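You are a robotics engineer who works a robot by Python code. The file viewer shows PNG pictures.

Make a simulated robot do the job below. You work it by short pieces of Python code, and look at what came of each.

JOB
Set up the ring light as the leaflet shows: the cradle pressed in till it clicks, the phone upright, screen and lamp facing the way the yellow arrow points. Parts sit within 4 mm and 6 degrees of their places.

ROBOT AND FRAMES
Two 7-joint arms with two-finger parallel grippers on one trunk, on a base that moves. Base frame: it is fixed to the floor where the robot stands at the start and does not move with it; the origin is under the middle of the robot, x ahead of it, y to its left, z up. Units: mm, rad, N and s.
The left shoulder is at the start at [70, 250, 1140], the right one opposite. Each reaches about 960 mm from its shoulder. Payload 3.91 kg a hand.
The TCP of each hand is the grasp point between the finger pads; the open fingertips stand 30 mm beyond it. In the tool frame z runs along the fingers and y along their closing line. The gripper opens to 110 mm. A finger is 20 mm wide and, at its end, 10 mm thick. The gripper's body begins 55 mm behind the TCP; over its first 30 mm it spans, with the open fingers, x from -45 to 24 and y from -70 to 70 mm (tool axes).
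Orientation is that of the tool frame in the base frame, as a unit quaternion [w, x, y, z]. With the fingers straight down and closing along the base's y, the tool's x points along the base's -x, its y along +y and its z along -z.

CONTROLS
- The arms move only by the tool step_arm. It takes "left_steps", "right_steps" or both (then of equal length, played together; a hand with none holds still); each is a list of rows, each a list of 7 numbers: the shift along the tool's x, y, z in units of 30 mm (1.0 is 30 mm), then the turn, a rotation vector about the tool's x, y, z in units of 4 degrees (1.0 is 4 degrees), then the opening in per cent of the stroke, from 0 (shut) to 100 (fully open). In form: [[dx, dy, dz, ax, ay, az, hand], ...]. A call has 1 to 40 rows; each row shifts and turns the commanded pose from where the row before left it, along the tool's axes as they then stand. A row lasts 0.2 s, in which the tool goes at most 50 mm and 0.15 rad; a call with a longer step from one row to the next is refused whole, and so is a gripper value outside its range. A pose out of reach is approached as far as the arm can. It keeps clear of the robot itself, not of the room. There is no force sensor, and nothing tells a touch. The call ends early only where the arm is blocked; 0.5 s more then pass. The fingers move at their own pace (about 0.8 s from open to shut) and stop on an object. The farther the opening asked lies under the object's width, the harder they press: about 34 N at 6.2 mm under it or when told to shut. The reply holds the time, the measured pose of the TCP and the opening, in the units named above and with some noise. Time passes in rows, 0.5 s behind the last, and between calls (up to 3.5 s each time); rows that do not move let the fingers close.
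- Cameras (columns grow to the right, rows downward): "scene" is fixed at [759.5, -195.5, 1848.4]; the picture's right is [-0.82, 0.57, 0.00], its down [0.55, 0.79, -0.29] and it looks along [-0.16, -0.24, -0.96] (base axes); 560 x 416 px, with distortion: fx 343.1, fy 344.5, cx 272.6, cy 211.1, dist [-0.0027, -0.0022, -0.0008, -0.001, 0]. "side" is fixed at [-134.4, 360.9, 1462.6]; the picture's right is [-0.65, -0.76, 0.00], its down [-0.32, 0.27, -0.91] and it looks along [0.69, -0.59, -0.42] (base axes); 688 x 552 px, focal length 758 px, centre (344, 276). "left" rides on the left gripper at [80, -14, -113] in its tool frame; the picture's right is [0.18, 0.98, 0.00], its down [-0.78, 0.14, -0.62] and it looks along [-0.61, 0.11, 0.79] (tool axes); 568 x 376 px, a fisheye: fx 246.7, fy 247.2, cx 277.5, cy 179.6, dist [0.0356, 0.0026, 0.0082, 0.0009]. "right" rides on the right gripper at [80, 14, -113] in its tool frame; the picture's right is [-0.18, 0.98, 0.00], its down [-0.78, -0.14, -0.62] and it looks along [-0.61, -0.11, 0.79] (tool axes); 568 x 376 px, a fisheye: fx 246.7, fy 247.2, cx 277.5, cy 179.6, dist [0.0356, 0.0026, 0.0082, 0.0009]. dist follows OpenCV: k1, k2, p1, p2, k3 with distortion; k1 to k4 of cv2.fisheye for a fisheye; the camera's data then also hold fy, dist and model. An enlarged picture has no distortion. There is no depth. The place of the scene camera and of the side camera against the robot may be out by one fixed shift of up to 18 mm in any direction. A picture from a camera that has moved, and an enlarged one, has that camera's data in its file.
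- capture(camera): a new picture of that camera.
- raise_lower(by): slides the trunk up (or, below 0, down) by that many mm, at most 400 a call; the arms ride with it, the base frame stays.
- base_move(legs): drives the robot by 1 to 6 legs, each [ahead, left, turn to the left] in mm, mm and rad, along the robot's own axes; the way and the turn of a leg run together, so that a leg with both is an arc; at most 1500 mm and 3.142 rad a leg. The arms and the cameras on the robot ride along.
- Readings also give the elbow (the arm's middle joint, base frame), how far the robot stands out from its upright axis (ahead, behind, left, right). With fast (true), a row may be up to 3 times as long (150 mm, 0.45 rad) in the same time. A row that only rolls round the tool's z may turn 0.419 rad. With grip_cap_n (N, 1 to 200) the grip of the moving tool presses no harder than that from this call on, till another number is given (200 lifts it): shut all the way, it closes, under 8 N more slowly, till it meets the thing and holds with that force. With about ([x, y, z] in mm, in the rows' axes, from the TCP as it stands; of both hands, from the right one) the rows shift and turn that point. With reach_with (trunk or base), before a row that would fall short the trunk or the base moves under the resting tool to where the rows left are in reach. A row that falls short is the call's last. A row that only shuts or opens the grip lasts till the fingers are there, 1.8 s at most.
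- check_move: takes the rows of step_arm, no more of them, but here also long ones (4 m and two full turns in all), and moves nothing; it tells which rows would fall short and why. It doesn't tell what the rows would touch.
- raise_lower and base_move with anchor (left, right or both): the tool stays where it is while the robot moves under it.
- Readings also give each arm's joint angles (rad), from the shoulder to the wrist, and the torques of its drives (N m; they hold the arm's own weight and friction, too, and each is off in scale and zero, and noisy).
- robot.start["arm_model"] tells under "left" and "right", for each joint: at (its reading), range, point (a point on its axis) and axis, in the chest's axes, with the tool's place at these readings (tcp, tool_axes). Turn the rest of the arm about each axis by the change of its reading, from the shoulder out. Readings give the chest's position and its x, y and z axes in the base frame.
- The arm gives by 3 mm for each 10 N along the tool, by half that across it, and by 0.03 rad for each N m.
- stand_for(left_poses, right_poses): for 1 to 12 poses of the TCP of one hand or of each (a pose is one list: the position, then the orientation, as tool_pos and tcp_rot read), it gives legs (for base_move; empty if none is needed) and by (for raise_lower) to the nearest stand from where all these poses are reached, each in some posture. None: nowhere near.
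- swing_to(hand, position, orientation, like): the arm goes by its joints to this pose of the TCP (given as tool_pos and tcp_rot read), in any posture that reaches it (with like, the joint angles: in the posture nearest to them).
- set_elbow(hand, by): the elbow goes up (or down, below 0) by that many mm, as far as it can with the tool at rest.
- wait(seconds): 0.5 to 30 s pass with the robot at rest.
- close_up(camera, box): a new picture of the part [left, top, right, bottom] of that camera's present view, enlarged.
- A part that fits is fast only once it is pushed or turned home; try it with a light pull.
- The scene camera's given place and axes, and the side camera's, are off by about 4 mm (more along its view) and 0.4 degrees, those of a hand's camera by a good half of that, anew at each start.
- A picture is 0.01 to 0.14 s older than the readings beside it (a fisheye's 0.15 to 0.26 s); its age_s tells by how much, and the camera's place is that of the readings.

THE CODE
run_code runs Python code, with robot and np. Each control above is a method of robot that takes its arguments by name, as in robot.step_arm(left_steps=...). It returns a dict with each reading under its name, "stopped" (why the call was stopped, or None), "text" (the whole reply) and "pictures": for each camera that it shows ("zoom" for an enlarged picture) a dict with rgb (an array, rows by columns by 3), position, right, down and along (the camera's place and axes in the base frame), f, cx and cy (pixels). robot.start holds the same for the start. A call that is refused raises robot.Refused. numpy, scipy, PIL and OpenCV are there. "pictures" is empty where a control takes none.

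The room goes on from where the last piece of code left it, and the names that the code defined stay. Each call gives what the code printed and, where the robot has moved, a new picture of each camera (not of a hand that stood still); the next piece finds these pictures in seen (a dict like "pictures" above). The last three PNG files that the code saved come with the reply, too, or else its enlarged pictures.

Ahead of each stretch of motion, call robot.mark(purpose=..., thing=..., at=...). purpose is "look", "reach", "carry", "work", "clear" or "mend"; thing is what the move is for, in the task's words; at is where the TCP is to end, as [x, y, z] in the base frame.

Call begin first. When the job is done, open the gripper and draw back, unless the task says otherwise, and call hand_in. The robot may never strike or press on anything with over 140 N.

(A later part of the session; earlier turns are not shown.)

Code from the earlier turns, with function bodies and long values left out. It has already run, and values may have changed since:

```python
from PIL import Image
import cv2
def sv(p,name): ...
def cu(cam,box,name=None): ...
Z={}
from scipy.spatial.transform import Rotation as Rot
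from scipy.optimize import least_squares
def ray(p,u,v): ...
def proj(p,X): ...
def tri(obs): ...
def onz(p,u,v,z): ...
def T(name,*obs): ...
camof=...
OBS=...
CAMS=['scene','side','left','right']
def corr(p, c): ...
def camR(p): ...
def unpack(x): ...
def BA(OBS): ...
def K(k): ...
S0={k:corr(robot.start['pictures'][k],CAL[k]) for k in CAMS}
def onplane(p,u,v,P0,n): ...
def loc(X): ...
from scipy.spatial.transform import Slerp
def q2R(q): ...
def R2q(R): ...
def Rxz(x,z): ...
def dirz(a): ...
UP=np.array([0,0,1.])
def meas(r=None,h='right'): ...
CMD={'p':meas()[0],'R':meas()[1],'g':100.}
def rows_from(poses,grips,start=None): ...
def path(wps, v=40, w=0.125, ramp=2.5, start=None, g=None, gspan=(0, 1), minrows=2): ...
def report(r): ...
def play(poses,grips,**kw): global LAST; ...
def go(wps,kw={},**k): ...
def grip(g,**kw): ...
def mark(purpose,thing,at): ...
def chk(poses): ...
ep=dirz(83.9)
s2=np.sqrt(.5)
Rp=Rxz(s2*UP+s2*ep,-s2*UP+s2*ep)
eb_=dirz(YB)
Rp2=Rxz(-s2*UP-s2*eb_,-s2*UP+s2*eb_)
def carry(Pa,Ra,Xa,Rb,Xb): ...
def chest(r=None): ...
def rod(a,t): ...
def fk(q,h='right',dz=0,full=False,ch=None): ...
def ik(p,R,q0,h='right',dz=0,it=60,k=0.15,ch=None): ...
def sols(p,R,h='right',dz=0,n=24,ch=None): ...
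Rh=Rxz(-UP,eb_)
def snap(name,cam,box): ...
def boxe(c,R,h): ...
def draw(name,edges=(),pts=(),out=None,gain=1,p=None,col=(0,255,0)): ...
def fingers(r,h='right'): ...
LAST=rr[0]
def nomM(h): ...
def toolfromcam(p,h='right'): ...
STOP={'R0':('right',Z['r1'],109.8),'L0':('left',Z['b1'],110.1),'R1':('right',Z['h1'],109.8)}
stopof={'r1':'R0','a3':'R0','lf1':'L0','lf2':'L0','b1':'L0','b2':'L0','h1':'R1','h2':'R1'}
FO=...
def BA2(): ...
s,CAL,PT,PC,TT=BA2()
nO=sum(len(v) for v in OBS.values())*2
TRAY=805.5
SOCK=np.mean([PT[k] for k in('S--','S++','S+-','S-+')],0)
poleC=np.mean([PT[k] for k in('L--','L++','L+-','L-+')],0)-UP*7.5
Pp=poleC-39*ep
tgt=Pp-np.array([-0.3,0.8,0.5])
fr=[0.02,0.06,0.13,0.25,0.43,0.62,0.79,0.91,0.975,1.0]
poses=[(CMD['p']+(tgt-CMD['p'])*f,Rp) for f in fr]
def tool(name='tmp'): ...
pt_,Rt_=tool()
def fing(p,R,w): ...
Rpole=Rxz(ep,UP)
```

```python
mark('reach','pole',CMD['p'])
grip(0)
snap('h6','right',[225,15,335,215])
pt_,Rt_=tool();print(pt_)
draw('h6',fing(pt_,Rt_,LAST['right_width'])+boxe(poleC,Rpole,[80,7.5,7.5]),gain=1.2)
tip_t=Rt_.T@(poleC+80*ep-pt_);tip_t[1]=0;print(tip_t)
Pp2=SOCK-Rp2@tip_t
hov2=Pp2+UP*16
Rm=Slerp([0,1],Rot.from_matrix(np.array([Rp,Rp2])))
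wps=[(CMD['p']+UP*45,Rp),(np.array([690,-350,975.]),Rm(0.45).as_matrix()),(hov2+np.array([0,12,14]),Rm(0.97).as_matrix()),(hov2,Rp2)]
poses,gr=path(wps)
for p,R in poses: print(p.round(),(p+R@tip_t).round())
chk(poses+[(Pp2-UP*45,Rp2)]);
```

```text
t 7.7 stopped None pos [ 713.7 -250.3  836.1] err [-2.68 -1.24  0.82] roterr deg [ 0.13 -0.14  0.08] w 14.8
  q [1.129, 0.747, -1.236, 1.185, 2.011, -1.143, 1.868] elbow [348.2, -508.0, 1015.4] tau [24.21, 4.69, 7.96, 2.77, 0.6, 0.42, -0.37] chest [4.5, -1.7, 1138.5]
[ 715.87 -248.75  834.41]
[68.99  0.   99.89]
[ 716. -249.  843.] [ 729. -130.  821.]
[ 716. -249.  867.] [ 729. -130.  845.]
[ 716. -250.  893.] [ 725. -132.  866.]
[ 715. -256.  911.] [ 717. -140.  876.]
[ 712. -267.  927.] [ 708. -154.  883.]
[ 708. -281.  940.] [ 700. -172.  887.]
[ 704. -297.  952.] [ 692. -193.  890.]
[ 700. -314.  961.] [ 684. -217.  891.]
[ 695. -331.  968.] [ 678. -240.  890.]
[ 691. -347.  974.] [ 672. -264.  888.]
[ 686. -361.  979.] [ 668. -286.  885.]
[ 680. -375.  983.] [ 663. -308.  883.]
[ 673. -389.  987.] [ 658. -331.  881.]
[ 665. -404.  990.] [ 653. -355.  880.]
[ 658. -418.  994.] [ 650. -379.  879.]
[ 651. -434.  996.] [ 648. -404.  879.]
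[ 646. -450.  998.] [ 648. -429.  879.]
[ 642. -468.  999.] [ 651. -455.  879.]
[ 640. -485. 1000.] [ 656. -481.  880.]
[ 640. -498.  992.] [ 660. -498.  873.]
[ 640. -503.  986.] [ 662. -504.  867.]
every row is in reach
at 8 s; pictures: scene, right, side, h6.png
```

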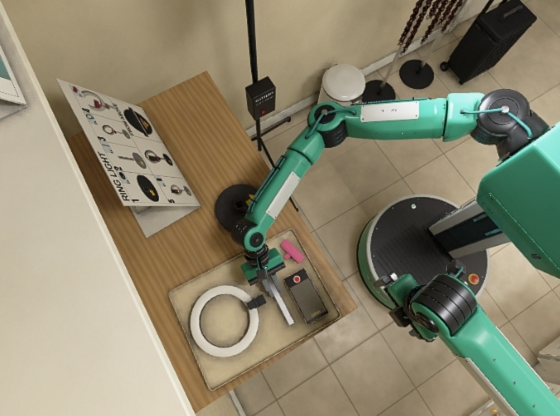

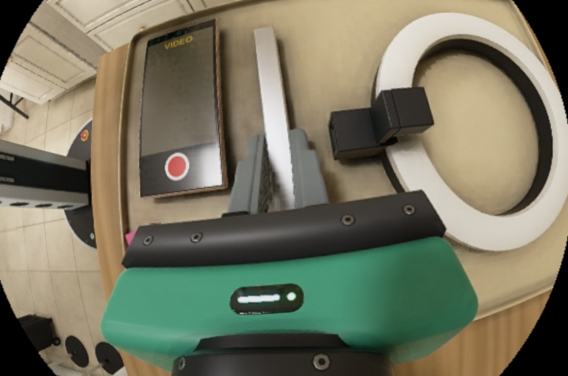

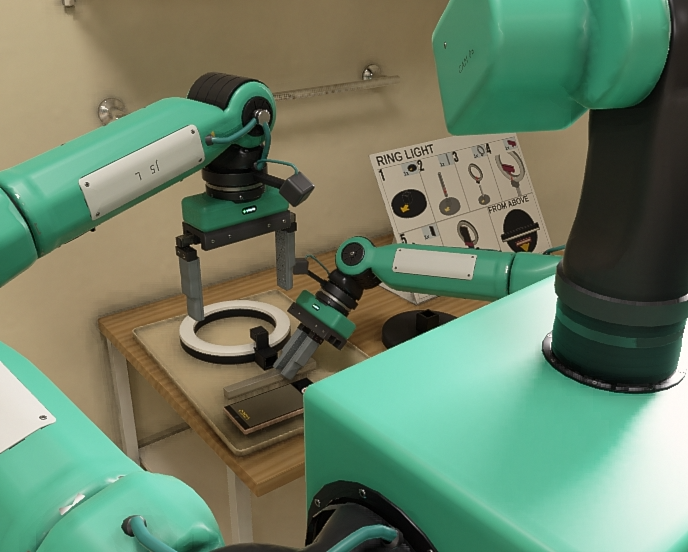

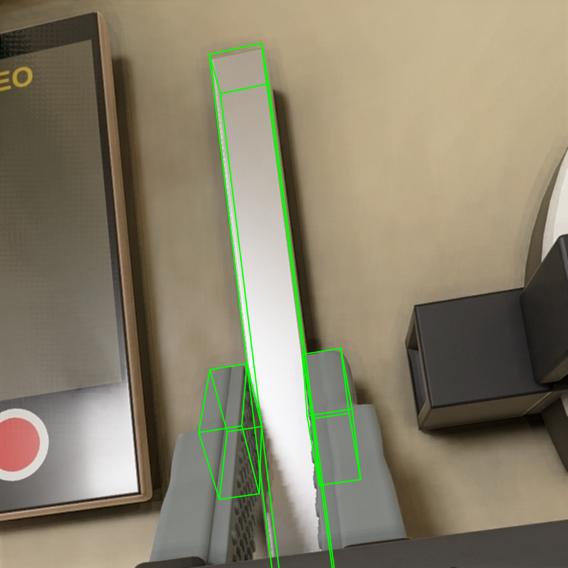

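```python
def avgpose(lst):
    return np.mean([a for a,b in lst],0),Rot.from_matrix(np.array([b for a,b in lst])).mean().as_matrix()
ST={'R0':('right',*meas(robot.start),109.8),'L0':('left',*meas(robot.start,'left'),110.1),
    'R1':('right',np.array([717.95,-247.9,909.25]),q2R([-0.256,0.686,0.617,0.286]),109.8),
    'R2':('right',np.array([713.55,-250.35,836.25]),Rot.from_rotvec(np.radians([.23,.02,.10])).as_matrix()@Rp,27.3),
    'R3':('right',np.array([713.55,-250.35,836.25]),Rot.from_rotvec(np.radians([.23,.02,.10])).as_matrix()@Rp,14.8)}
stopof.update(h4='R2',h6='R3')
def setcam(k):
    h,p,R,w=ST[stopof[k]];M,t=nomM(h);q=dict(Z[k]);q['position']=p+R@t;q['right'],q['down'],q['along']=(R@M).T;Z[k]=q
for k in stopof: setcam(k)
def mkstop():
    global STOP
    STOP={}
    for s_,(h,p,R,w) in ST.items():
        M,t=nomM(h);A=(R@M).T;STOP[s_]=(h,dict(position=p+R@t,right=A[0],down=A[1],along=A[2]),w)
mkstop()
OBS['Bm+']+=[('h4',421,298),('h6',413,306)];OBS['Bm-']+=[('h4',437,402),('h6',430,407)]
OBS['g++']+=[('h4',90,29),('h6',88,39)];OBS['g+-']+=[('h4',122,377),('h6',121,382)]
s,CAL,PT,PC,TT=BA2()
nO=sum(len(v) for v in OBS.values())*2
print(s.fun[nO:nO+2*len(FO)].reshape(-1,2).T)
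for n in PT: print(n,PT[n],end='; ')
```

```text
shift [0.42 7.93 1.93] 
 [[  0.62   0.69   3.64  -1.24  -0.42 -12.52]
 [ -0.06  -1.65  -0.65   2.18   1.03  -3.73]
 [ -0.49  -2.1   -1.49   1.1   -3.34  -0.3 ]
 [ -1.06  -0.31  -2.81   4.    -0.69   0.27]] finger [-0.3   0.21  0.16] 
 [[-0.12 -0.09 -0.17 -0.16  0.37  0.08]
 [-0.03 -0.11  0.06 -0.69 -0.19 -0.27]
 [ 0.1   0.13  0.09  0.26 -0.64  0.02]
 [-0.53 -0.01  0.5   0.73  0.29 -0.3 ]
 [ 0.59  0.04 -0.48 -0.58 -0.14 -0.42]] rms 0.5834637750882734 2.50369629073431
[[ 0.1  -0.34  0.07 -0.13 -0.08 -0.1  -0.05 -0.13  0.16 -0.26 -0.09 -0.79]
 [ 0.18  0.52 -0.14 -0.12  0.29 -0.61  0.57 -0.78 -0.21 -0.59 -0.03  0.02]]
tip [ 590.69 -501.37  819.18]; barbA [ 615.91 -527.02  819.31]; barbB [ 618.48 -478.66  819.25]; tailA [ 637.31 -512.74  818.67]; tailB [ 637.81 -495.5   819.03]; S-- [ 646.2  -518.23  850.73]; S++ [ 675.42 -492.06  850.51]; S+- [ 674.11 -520.27  850.17]; S-+ [ 647.9  -490.42  850.52]; C1 [ 599.18 -342.78  818.33]; C2 [ 585.26 -266.13  817.58]; C3 [ 611.38 -261.42  818.11]; C4 [ 625.37 -337.27  819.01]; Cp- [ 637.12 -302.82  814.81]; Cp+ [ 634.95 -289.77  815.04]; Cb- [ 599.51 -342.8   804.73]; P1 [ 605.78 -239.85  820.62]; P2 [ 675.32 -248.47  818.95]; P3 [ 690.76 -103.86  818.99]; P4 [621.62 -96.07 819.8 ]; red [ 642.23 -225.93  820.42]; g+- [ 675.07 -216.42  820.32]; g-- [ 611.98 -209.33  820.85]; g++ [ 686.45 -113.1   821.29]; g-+ [ 623.79 -105.61  820.18]; L-- [ 703.8  -288.52  819.48]; L+- [ 718.25 -290.17  819.82]; L-+ [ 720.59 -130.81  819.84]; L++ [ 734.89 -132.23  820.07]; Bm- [ 750.56 -246.55  830.74]; Bm+ [ 753.4  -221.29  830.51]; Bs- [ 800.05 -250.38  858.82]; Bs+ [ 802.23 -228.42  859.09];
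at 8 s; pictures: none, as the robot has not moved
```

```python
TRAY=804.8
SOCK=np.mean([PT[k] for k in('S--','S++','S+-','S-+')],0);poleC=np.mean([PT[k] for k in('L--','L++','L+-','L-+')],0)-UP*7.5
pt_,Rt_=ST['R3'][1:3]
tip_t=Rt_.T@(poleC+80*ep-pt_);print(tip_t);tip_t[1]=0
ax_t=Rt_.T@ep;ax_t[1]=0;ax_t/=np.linalg.norm(ax_t);print(ax_t)
Pp2=SOCK-Rp2@tip_t
# the reading lies about (-2.7,-1.2,0.9) from my tracked command: take the tracked command over to the reading
CMD['p']=CMD['p']+np.array([-1.3,-0.5,0.2])
hov2=Pp2+UP*14
wps=[(CMD['p']+UP*45,Rp),(np.array([690,-350,975.]),Rm(0.45).as_matrix()),(hov2+np.array([0,12,14]),Rm(0.97).as_matrix()),(hov2,Rp2)]
mark('carry','pole',hov2)
go(wps)
def hsnap(name,box,stop):
    snap(name,'right',box);stopof[name]=stop;setcam(name)
def newstop(n):
    ST[n]=('right',*meas(),LAST['right_width']);mkstop()
def around(cam,X,half,p=None):
    p=p or S0[cam];uv=proj(p,X)[0];H,W=p['rgb'].shape[:2];a=1 if cam in('left','right') else H/W
    u=np.clip(uv[0],half,W-half);v=np.clip(uv[1],half*a,H-half*a)
    return [u-half,v-half*a,u+half,v+half*a]
S0={k:corr(robot.start['pictures'][k],CAL[k]) for k in CAMS}
newstop('R4')
hsnap('i1',[215,0,315,100],'R4');snap('i2','scene',around('scene',SOCK+UP*20,46));snap('i3','side',around('side',SOCK+UP*30,57))
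Rb=Rxz(eb_,UP)
def pole_edges():
    p,R=meas();a=R@ax_t;return boxe(p+R@tip_t-80*a,Rxz(R[:,1],a),[7.5,7.5,80])
for n in('i1','i2','i3'): draw(n,pole_edges()+boxe(SOCK-UP*16,Rb,[14,14,16]),gain=1.5,out=n+'o.png')
```

```text
[ 67.74   1.79 102.27]
[0.7  0.   0.71]
t 12.4 stopped None pos [ 637.6 -504.7  982.3] err [ 1.07 -0.9  -2.4 ] roterr deg [-0.02  0.08  0.17] w 14.8
  q [1.374, 1.396, -1.401, 1.855, 1.065, -0.894, 0.681] elbow [155.9, -639.8, 1123.4] tau [14.05, 3.63, 9.57, 0.68, -0.52, 0.9, -0.39] chest [4.7, -1.9, 1141.1]
at 12 s; pictures: scene, right, side, i1o.png, i2o.png, i3o.png
```

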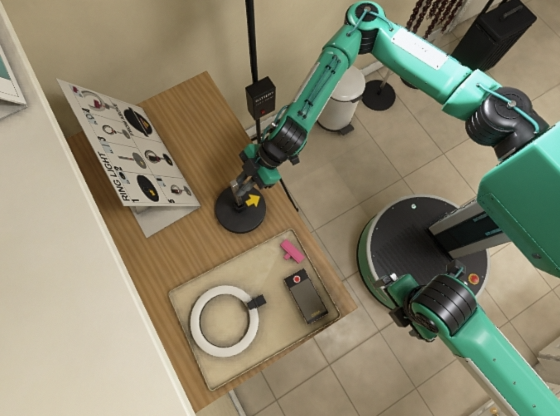

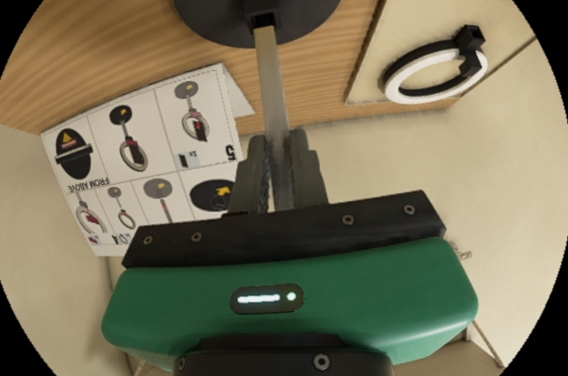

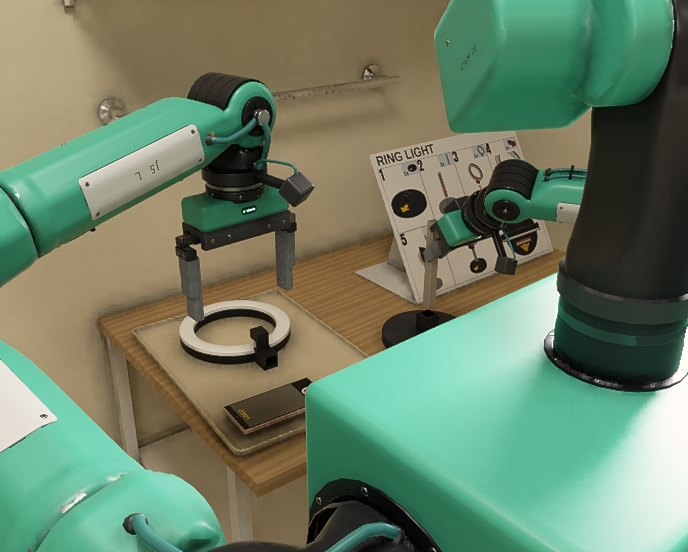

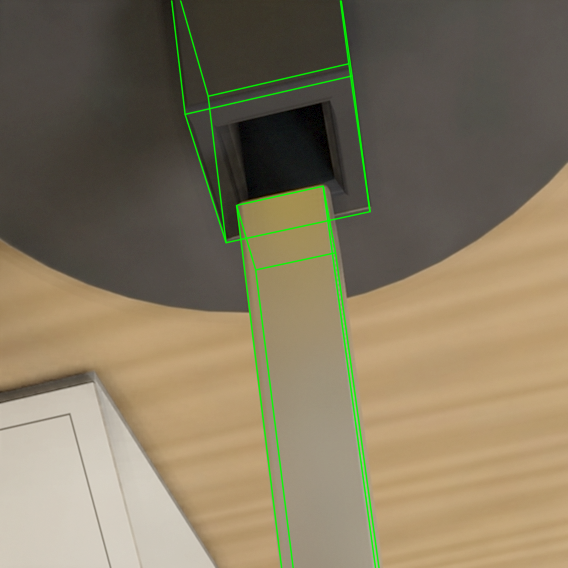

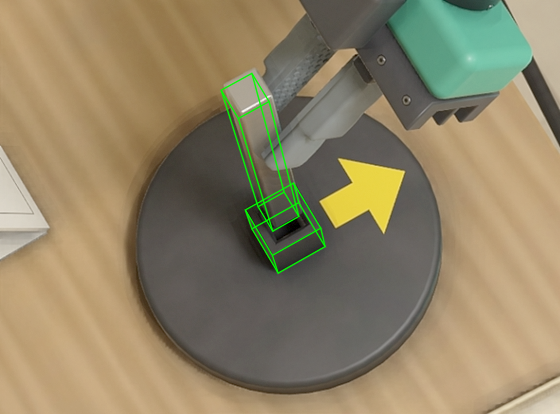

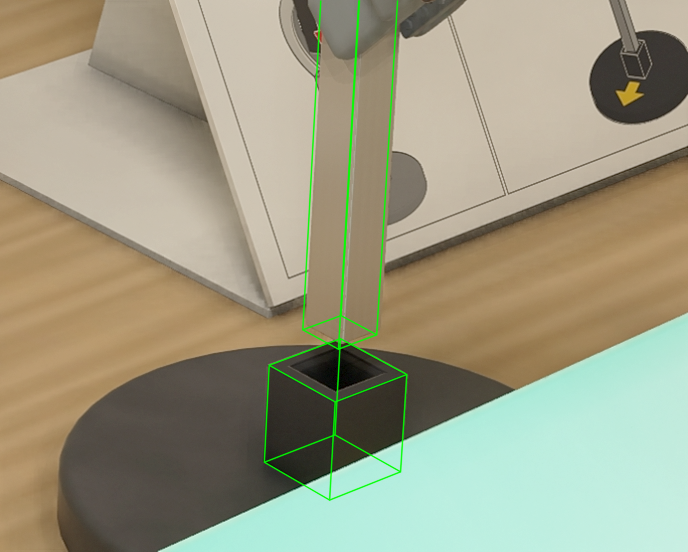

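```python
def crop(name,box,sc=3,gain=1.6,out=None,grid=20):
    p=Z[name];l,t,r,b=box;im=(255*(p['rgb'][t:b,l:r]/255.)**(1/gain)).astype(np.uint8)
    im=cv2.resize(im,None,fx=sc,fy=sc,interpolation=cv2.INTER_CUBIC)
    Image.fromarray(im).save(out or name+'c.png')
def uncrop(box,sc,u,v): return (box[0]+(u+.5)/sc-.5,box[1]+(v+.5)/sc-.5)
crop('i1',(170,60,390,280),3);crop('i2',(200,60,350,285),3);crop('i3',(250,260,430,420),4)
p,R=meas();print('tip by reading',p+R@tip_t,'axis',R@ax_t,'sock',SOCK)
```

```text
tip by reading [ 661.82 -506.12  862.05] axis [ 0. -0. -1.] sock [ 660.91 -505.25  850.48]
at 12 s; pictures: i1c.png, i2c.png, i3c.png
```

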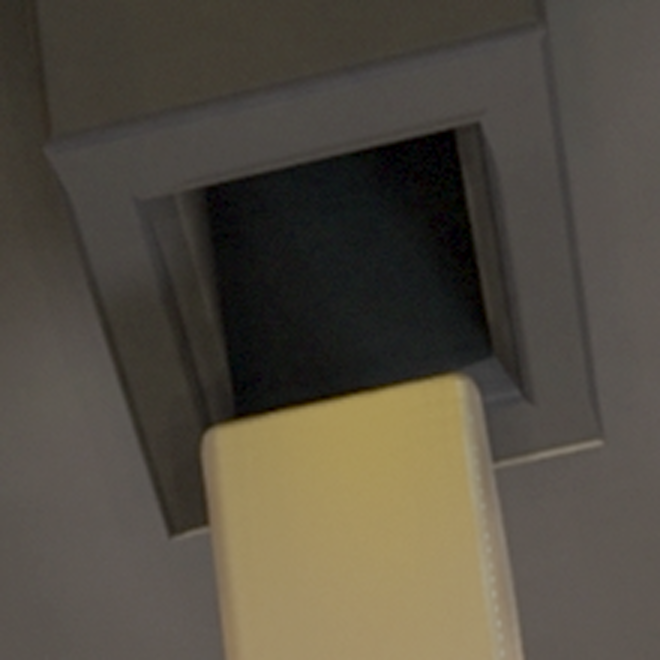

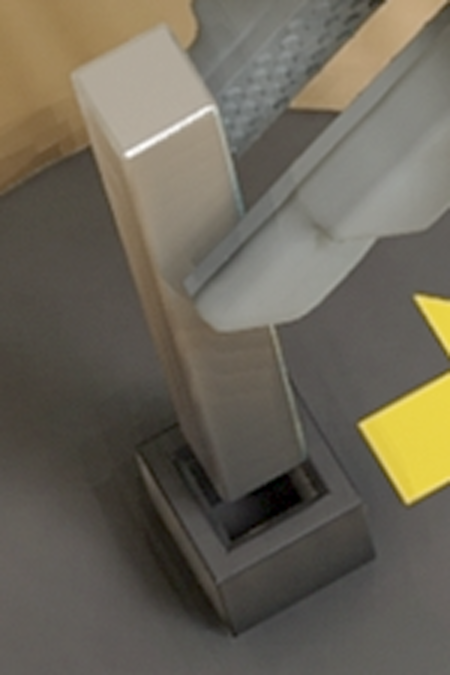

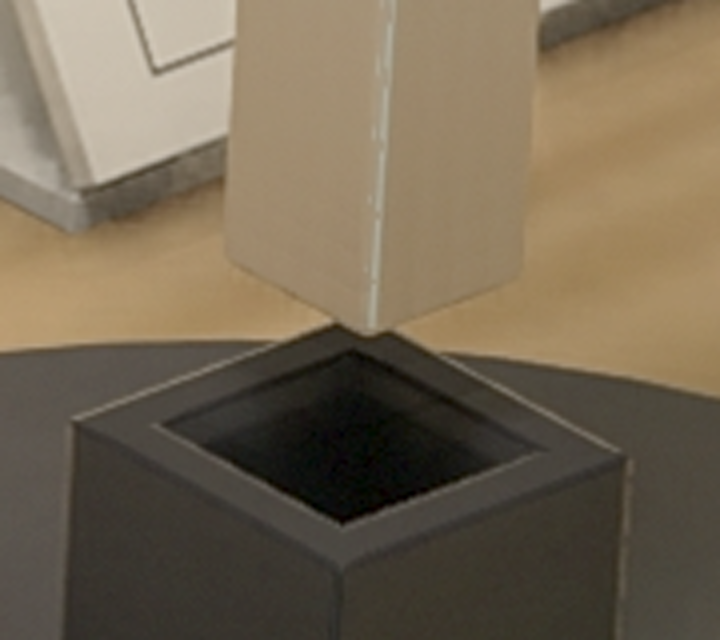

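```python
def relfit(ref,obj,pose0,sig_t=(5,5,5),sig_r=(.02,.02,.02)):
    # ref: {pic:[(X,u,v)]} fixes a pixel offset per picture; obj: {pic:[(x_local,u,v)]}
    p0,R0=pose0;off={}
    for k in obj:
        off[k]=np.mean([np.array([u,v])-proj(K(k),X)[0] for X,u,v in ref[k]],0) if k in ref else np.zeros(2)
        if k in ref: print(k,'offset px',off[k],'spread',np.std([np.array([u,v])-proj(K(k),X)[0] for X,u,v in ref[k]],0))
    def res(x):
        R=Rot.from_rotvec(x[3:]).as_matrix()@R0;r=[]
        for k in obj:
            for X,u,v in obj[k]: r.extend(proj(K(k),p0+x[:3]+R@np.array(X,float))[0]+off[k]-(u,v))
        return np.r_[r,x[:3]/sig_t,x[3:]/sig_r]
    s=least_squares(res,np.zeros(6));print('d',s.x[:3],'rot deg',np.degrees(s.x[3:]),'res',s.fun[:-6].round(1))
    return p0+s.x[:3],Rot.from_rotvec(s.x[3:]).as_matrix()@R0
def UC(box,sc,L): return [(X,*uncrop(box,sc,u,v)) for X,u,v in L]
sc_=lambda a,b:SOCK+Rb@[14*a,14*b,0]
b1,b2,b3=(170,60),(200,60),(250,260)
ref={'i1':UC(b1,3,[(sc_(-1,-1),45,148),(sc_(-1,1),543,24),(sc_(1,1),604,443),(sc_(1,-1),170,540)]),
     'i2':UC(b2,3,[(sc_(1,-1),136,449),(sc_(1,1),218,585),(sc_(-1,1),364,500)]),
     'i3':UC(b3,4,[(sc_(1,1),73,421),(sc_(-1,1),338,566),(sc_(-1,-1),629,459)])}
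h=7.4
obj={'i1':UC(b1,3,[((-h,-h,0),200,428),((-h,h,0),474,370)]),
     'i2':UC(b2,3,[((h,h,0),229,505),((-h,h,0),307,459),((h,-h,160),70,76),((-h,-h,160),165,22),((-h,h,160),217,105),((h,h,160),125,158)]),
     'i3':UC(b3,4,[((h,h,0),224,260),((-h,h,0),370,338),((-h,-h,0),522,275)])}
tp,tR=relfit(ref,obj,(SOCK,Rb))
```

```text
i1 offset px [ 0.32 -4.78] spread [0.89 1.94]
i2 offset px [ 0.43 -0.58] spread [0.26 0.57]
i3 offset px [-0.3   0.02] spread [0.62 0.27]
d [-1.19 -0.22 14.01] rot deg [ 0.34 -0.08  0.4 ] res [ 2.5  0.3 -2.3  0.7  0.7 -0.8  0.4 -0.1  1.1 -0.7 -0.3  0.5 -0.5  0.5 -0.2 -0.2  0.9  0.4 -0.1 -0.1 -0.5  1.6]
at 12 s; pictures: none, as the robot has not moved
```

```python
p0=CMD['p'].copy();pm0=meas()[0]
tg=p0+np.array([1.1,0.2,-14-34])
mark('carry','pole',tg)
go([(p0+np.array([1.1,0.2,-8]),Rp2),(tg,Rp2)],v=7,ramp=2)
print('moved',meas()[0]-pm0)
newstop('R5')
snap('j2','scene',around('scene',SOCK+UP*40,46));snap('j3','side',around('side',SOCK+UP*60,75))
for n in('j2','j3'): draw(n,boxe(SOCK+UP*(80-32),Rb,[7.5,7.5,80])+boxe(SOCK-UP*16,Rb,[14,14,16]),gain=1.3)
```

```text
t 14.4 stopped None pos [ 638.7 -504.   937.8] err [ 1.07 -0.4   1.1 ] roterr deg [-0.19 -0.07 -0.03] w 14.8
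  q [1.293, 1.379, -1.428, 1.84, 0.972, -0.812, 0.75] elbow [161.4, -640.5, 1117.1] tau [12.55, 3.92, 8.05, 1.45, -0.08, 0.89, -0.27] chest [4.0, -2.7, 1140.3]
moved [  1.1   0.7 -44.5]
at 14 s; pictures: scene, right, side, j2.png, j3.png
```

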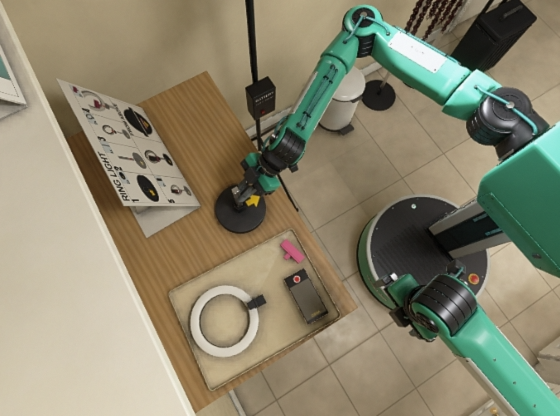

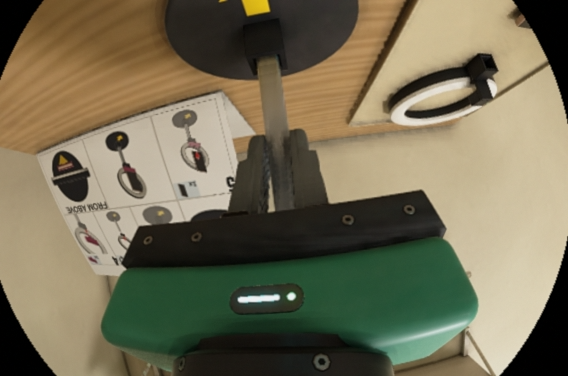

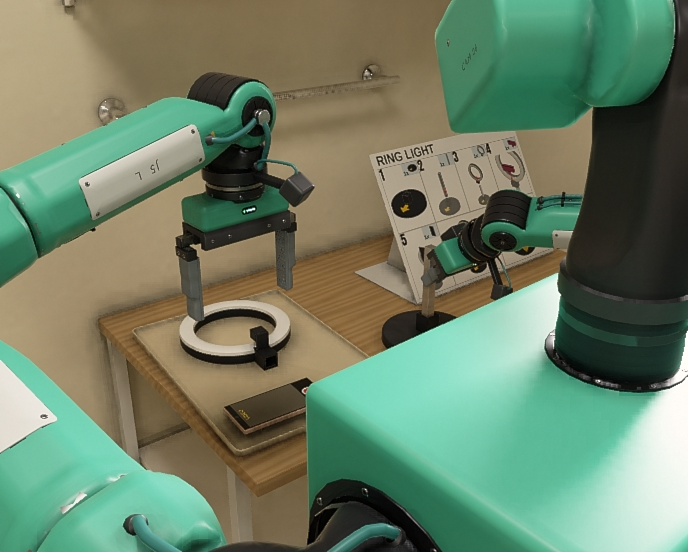

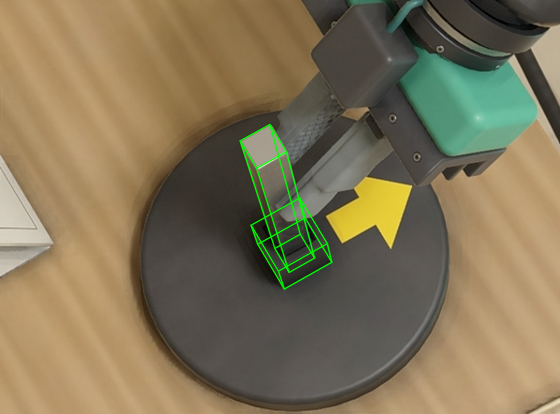

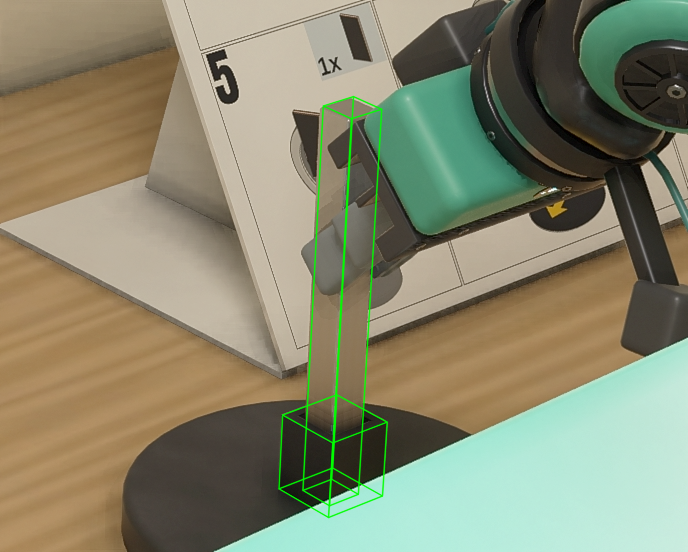

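```python
pm1=meas()[0]
mark('work','pole',CMD['p']-UP*4)
go([(CMD['p']-UP*4,Rp2)],v=2,ramp=1)
print('moved',meas()[0]-pm1)
snap('j4','side',around('side',SOCK+UP*60,75))
draw('j4',boxe(SOCK+UP*(80-32),Rb,[7.5,7.5,80])+boxe(SOCK-UP*16,Rb,[14,14,16]),gain=1.3)
```

```text
t 15.3 stopped None pos [ 638.6 -503.9  937.7] err [ 0.97 -0.3   5.  ] roterr deg [-0.25 -0.32  0.08] w 14.8
  q [1.29, 1.377, -1.426, 1.836, 0.97, -0.81, 0.75] elbow [161.4, -640.5, 1117.1] tau [8.66, 2.48, 4.72, 0.85, 0.35, 0.44, -0.27] chest [3.2, -0.7, 1140.1]
moved [-0.1  0.1 -0.1]
at 15 s; pictures: scene, side, j4.png
```

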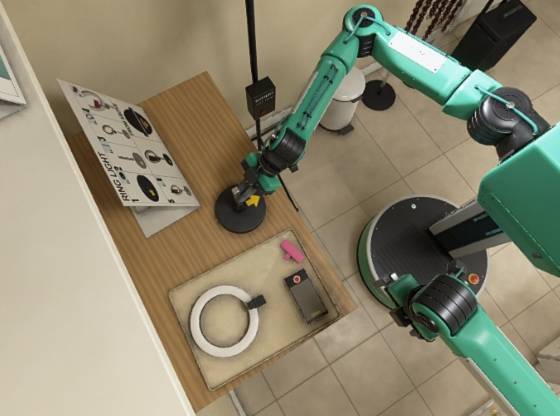

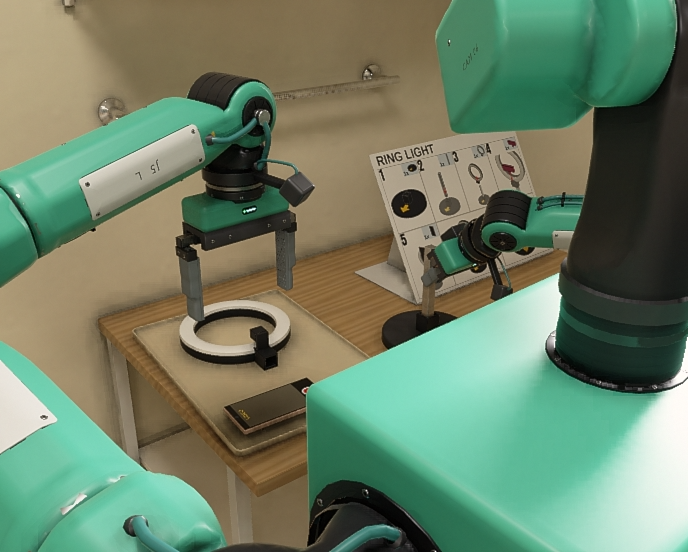

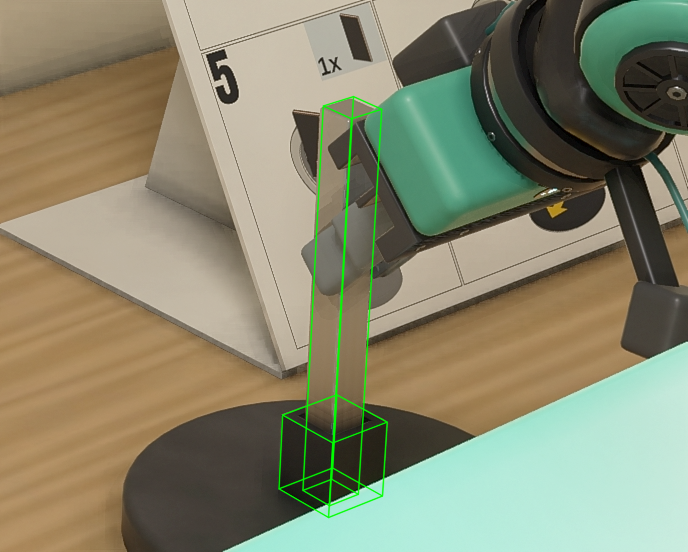

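```python
M0=(PT['Bm+']+PT['Bm-'])/2-UP*13
ea=dirz(-6.3);eq=dirz(83.7)
Rr=Rxz(-ea,-UP);Pr=M0+ea*16.5;Pr[2]=TRAY+2.5+30
hovr=Pr+UP*50
Rs=Slerp([0,1],Rot.from_matrix(np.array([Rp2,Rr])))
back=CMD['p']+UP*5-Rp2[:,2]*48
st=(CMD['p']+UP*5,Rp2)
wps=[(back,Rp2),(np.array([625,-400,990.]),Rs(0.3).as_matrix()),(hovr+np.array([-15,-20,45]),Rs(0.93).as_matrix()),(hovr,Rr)]
posesA,grA=path(wps,start=st)
posesA=[st]+posesA
for p,R in posesA: print(p.round(),(p+R@[0,-35,30]).round(),(p+R@[-45,-70,-55]).round())
PTOP=SOCK+UP*128.5
Pr2=carry(Pr,Rr,M0,Rh,PTOP);print(Pr,Pr2)
chk(posesA+[(Pr,Rr),(Pr+UP*60,Rr),(Pr2+UP*30,Rh),(Pr2-UP*28,Rh)]);
```

```text
[ 638. -504.  938.] [ 657. -540.  916.] [ 626. -573. 1008.]
[ 632. -504.  943.] [ 651. -540.  922.] [ 620. -573. 1014.]
[ 614. -503.  959.] [ 633. -539.  938.] [ 603. -572. 1030.]
[ 606. -487.  979.] [ 623. -523.  957.] [ 599. -557. 1050.]
[ 613. -449.  986.] [ 629. -485.  962.] [ 611. -519. 1057.]
[ 622. -410.  990.] [ 636. -446.  964.] [ 625. -481. 1060.]
[ 638. -374.  988.] [ 649. -410.  961.] [ 647. -445. 1057.]
[ 663. -344.  982.] [ 671. -379.  954.] [ 678. -415. 1049.]
[ 690. -316.  972.] [ 695. -352.  943.] [ 710. -389. 1038.]
[ 718. -291.  959.] [ 720. -326.  930.] [ 743. -364. 1022.]
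[ 744. -267.  942.] [ 743. -302.  912.] [ 775. -340. 1001.]
[ 761. -246.  916.] [ 758. -281.  886.] [ 796. -320.  973.]
[ 767. -238.  895.] [ 763. -273.  865.] [ 803. -313.  950.]
[ 768. -236.  887.] [ 765. -271.  857.] [ 805. -310.  942.]
[ 768.38 -235.73  837.3 ] [ 641.27 -504.08  995.48]
every row is in reach
at 15 s; pictures: scene, side
```

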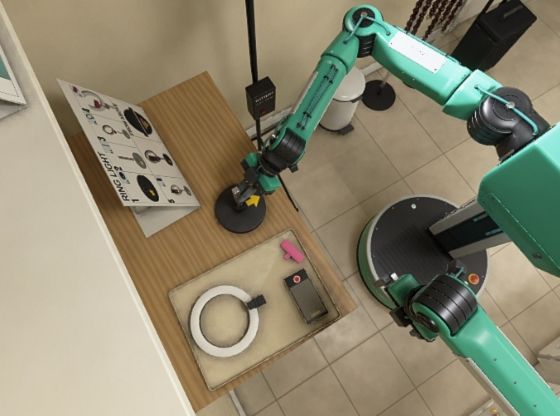

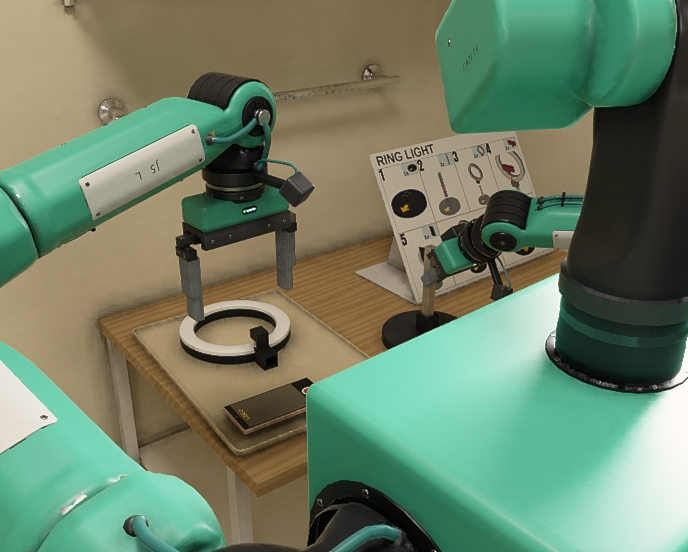

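```python
back=st[0]-Rp2[:,2]*58
pa,ga=path([(back,Rp2)],start=st,v=30,ramp=1.5)
mark('clear','pole',back)
play([st,st]+pa,[0,38]+[38]*len(pa))
wps=[(np.array([622,-405,990.]),Rs(0.3).as_matrix()),(hovr+np.array([-15,-20,45]),Rs(0.93).as_matrix()),(hovr,Rr)]
mark('reach','ring light',hovr)
go(wps)
newstop('R6')
hsnap('k1',[215,95,335,215],'R6');snap('k2','side',around('side',Pr+UP*20,57));snap('k3','side',around('side',SOCK+UP*70,70))
Rring=Rxz(ea,UP)
def ring_edges(M,R):
    # M: mouth centre; R: x along the socket's axis toward the ring, z toward the lamp's face
    return boxe(M+R@[14.2,0,0],R,[14.2,13,13])+boxe(M+R@[39.5,0,34],R,[10,11,7.7])
for n in('k1','k2'): draw(n,ring_edges(M0,Rring)+fing(*meas(),LAST['right_width']),gain=1.4)
draw('k3',boxe(SOCK+UP*(80-31.5),Rb,[7.5,7.5,80])+boxe(SOCK-UP*16,Rb,[14,14,16]),gain=1.3)
```

```text
t 17.1 stopped None pos [ 599.1 -500.7  977.2] err [ 2.41  0.47 -1.51] roterr deg [ 0.18  0.28 -0.  ] w 41.8
  q [1.325, 1.478, -1.377, 1.965, 1.038, -0.888, 0.731] elbow [125.1, -644.4, 1130.3] tau [12.34, 4.57, 9.33, 0.51, -0.32, 0.67, -0.42] chest [4.2, -1.8, 1140.4]
t 19.8 stopped None pos [ 770.9 -236.6  885.9] err [ 2.52 -0.87 -1.4 ] roterr deg [ 0.25  0.33 -0.01] w 41.8
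  q [1.428, 0.445, -1.449, 0.974, 1.433, -1.546, 0.634] elbow [438.3, -403.4, 1089.3] tau [28.65, 0.79, 7.03, 1.6, -0.02, 0.33, -0.36] chest [5.1, -1.6, 1141.0]
at 20 s; pictures: scene, right, side, k1.png, k2.png, k3.png
```

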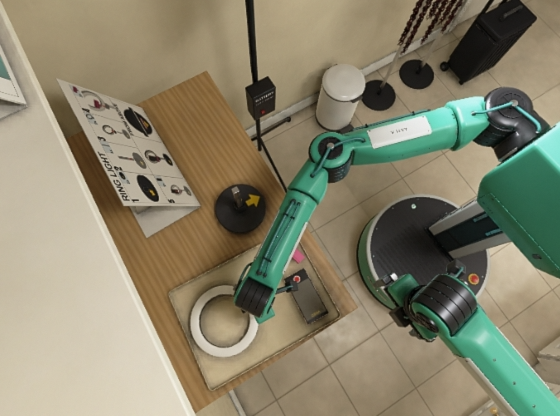

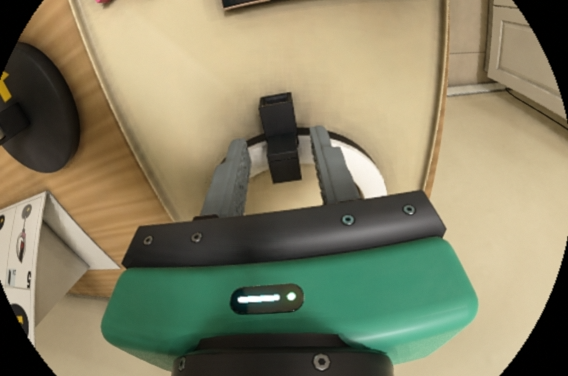

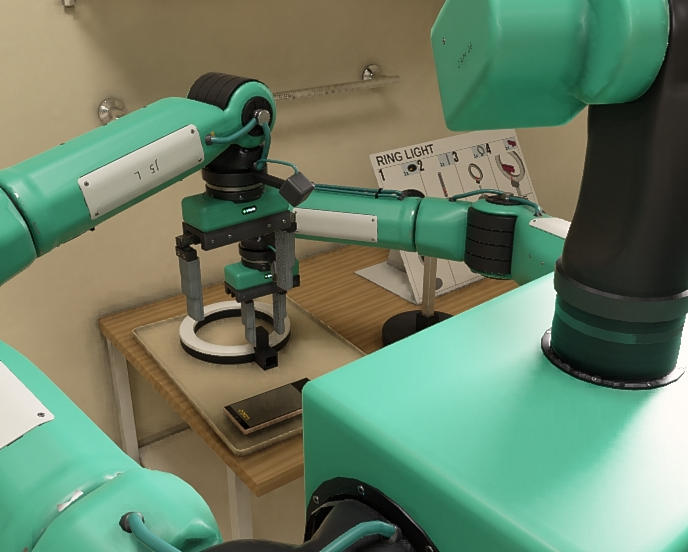

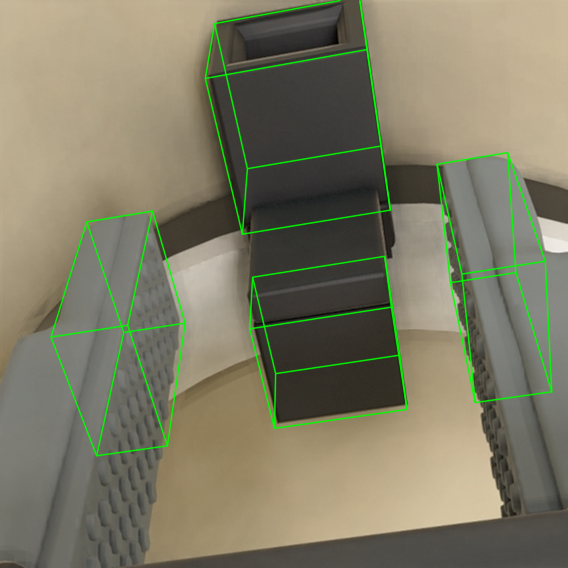

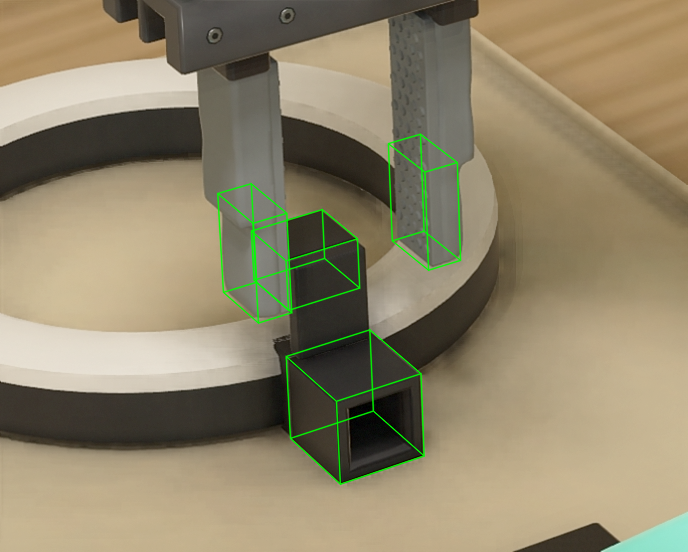

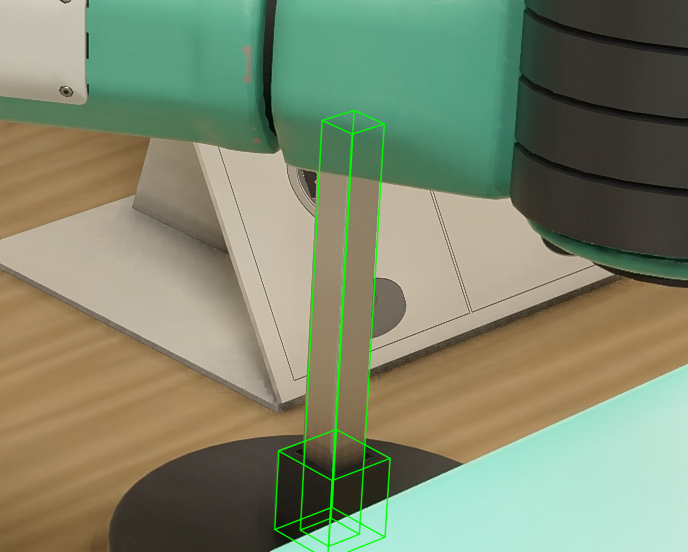

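```python
def rebase(f=1.0):
    # take my tracked command over to the reading (free air only)
    p,R=meas();CMD['p']=CMD['p']+f*(p-CMD['p'])
rebase()
mark('reach','ring light',Pr)
pa,ga=path([(Pr+UP*0.3,Rr)],v=16,ramp=2)
play(pa+[pa[-1]],ga+[0])
newstop('R7');tau_free=np.array(LAST['right_joint torques'])
hsnap('k4',[205,105,355,225],'R7');snap('k5','side',around('side',Pr,57))
for n in('k4','k5'): draw(n,ring_edges(M0,Rring)+fing(*meas(),LAST['right_width']),gain=1.4)
```

```text
t 21.8 stopped None pos [ 766.9 -234.5  839.5] err [-1.48  1.23  1.9 ] roterr deg [-0.   -0.    0.11] w 25.5
  q [1.363, 0.436, -1.452, 0.963, 1.396, -1.484, 0.634] elbow [432.2, -401.0, 1067.5] tau [28.45, 0.2, 6.9, 1.59, 0.0, 0.4, -0.32] chest [4.9, -1.6, 1141.0]
at 22 s; pictures: scene, right, side, k4.png, k5.png
```

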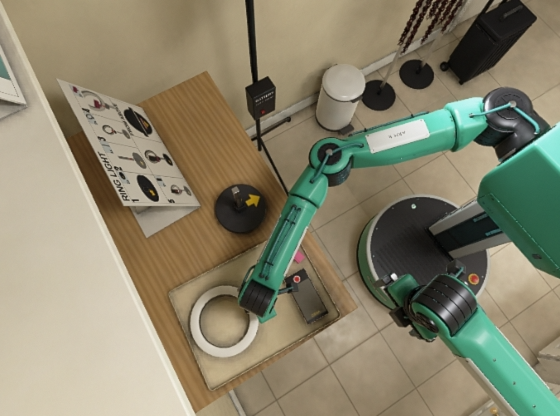

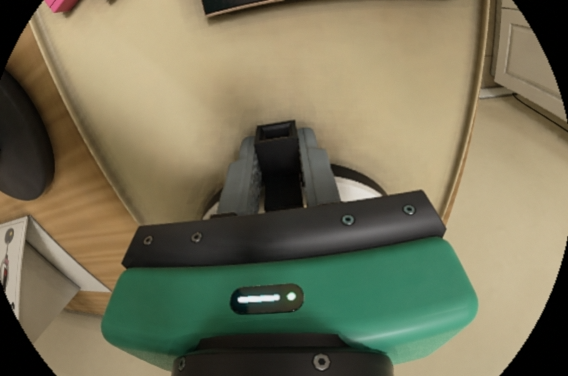

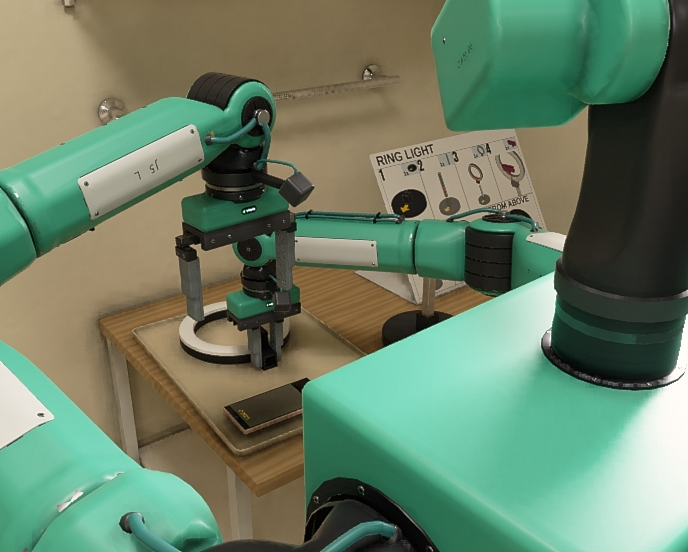

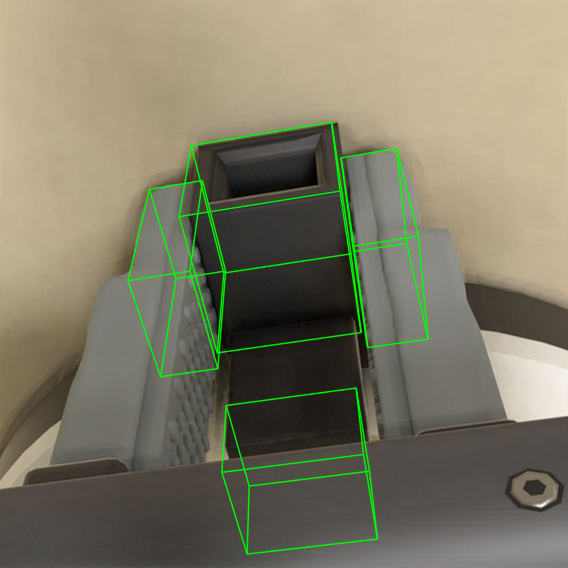

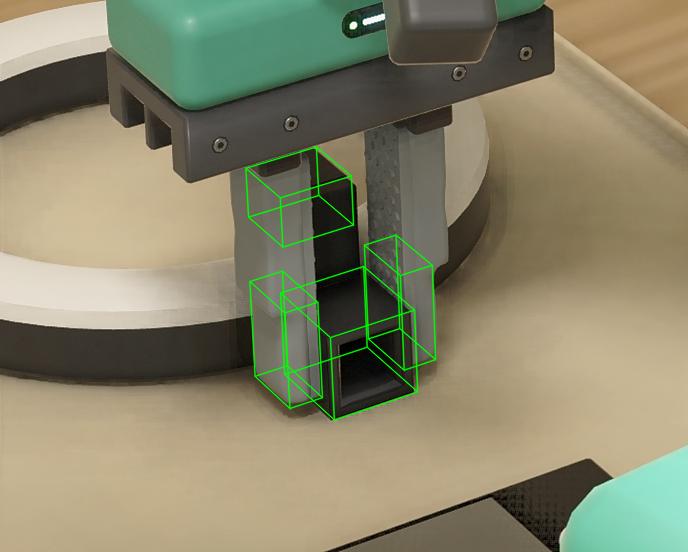

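```python
pt_,Rt_=meas()
mouth_t=Rt_.T@(M0-pt_);mouth_t[1]=0;Rring_t=Rr.T@Rring;print(mouth_t)
mark('carry','ring light',CMD['p']+UP*35)
go([(CMD['p']+UP*35,Rr)],v=14,ramp=2)
newstop('R8')
def ring_full(M,R):
    c=M+R@[127,0,-1];E=ring_edges(M,R)
    for z in(-12,9):
        pts=[M+R@[127+97*np.cos(t),97*np.sin(t),z] for t in np.linspace(0,2*np.pi,49)];E+=list(zip(pts[:-1],pts[1:]))
    return E
def held_ring():
    p,R=meas();return p+R@mouth_t,R@Rring_t
hsnap('k6',[205,105,355,225],'R8');snap('k7','side',around('side',CMD['p']+ea*70,90))
for n in('k6','k7'): draw(n,ring_full(*held_ring()),gain=1.4)
```

```text
[14.9   0.   21.87]
t 23.1 stopped None pos [ 766.5 -233.5  875. ] err [-1.88  2.23  2.4 ] roterr deg [ 0.03  0.46 -0.01] w 25.5
  q [1.422, 0.449, -1.463, 0.991, 1.438, -1.532, 0.648] elbow [437.1, -405.5, 1086.2] tau [30.43, 0.53, 7.71, 1.56, -0.19, 0.38, -0.38] chest [5.4, -1.2, 1138.4]
at 23 s; pictures: scene, right, side, k6.png, k7.png
```

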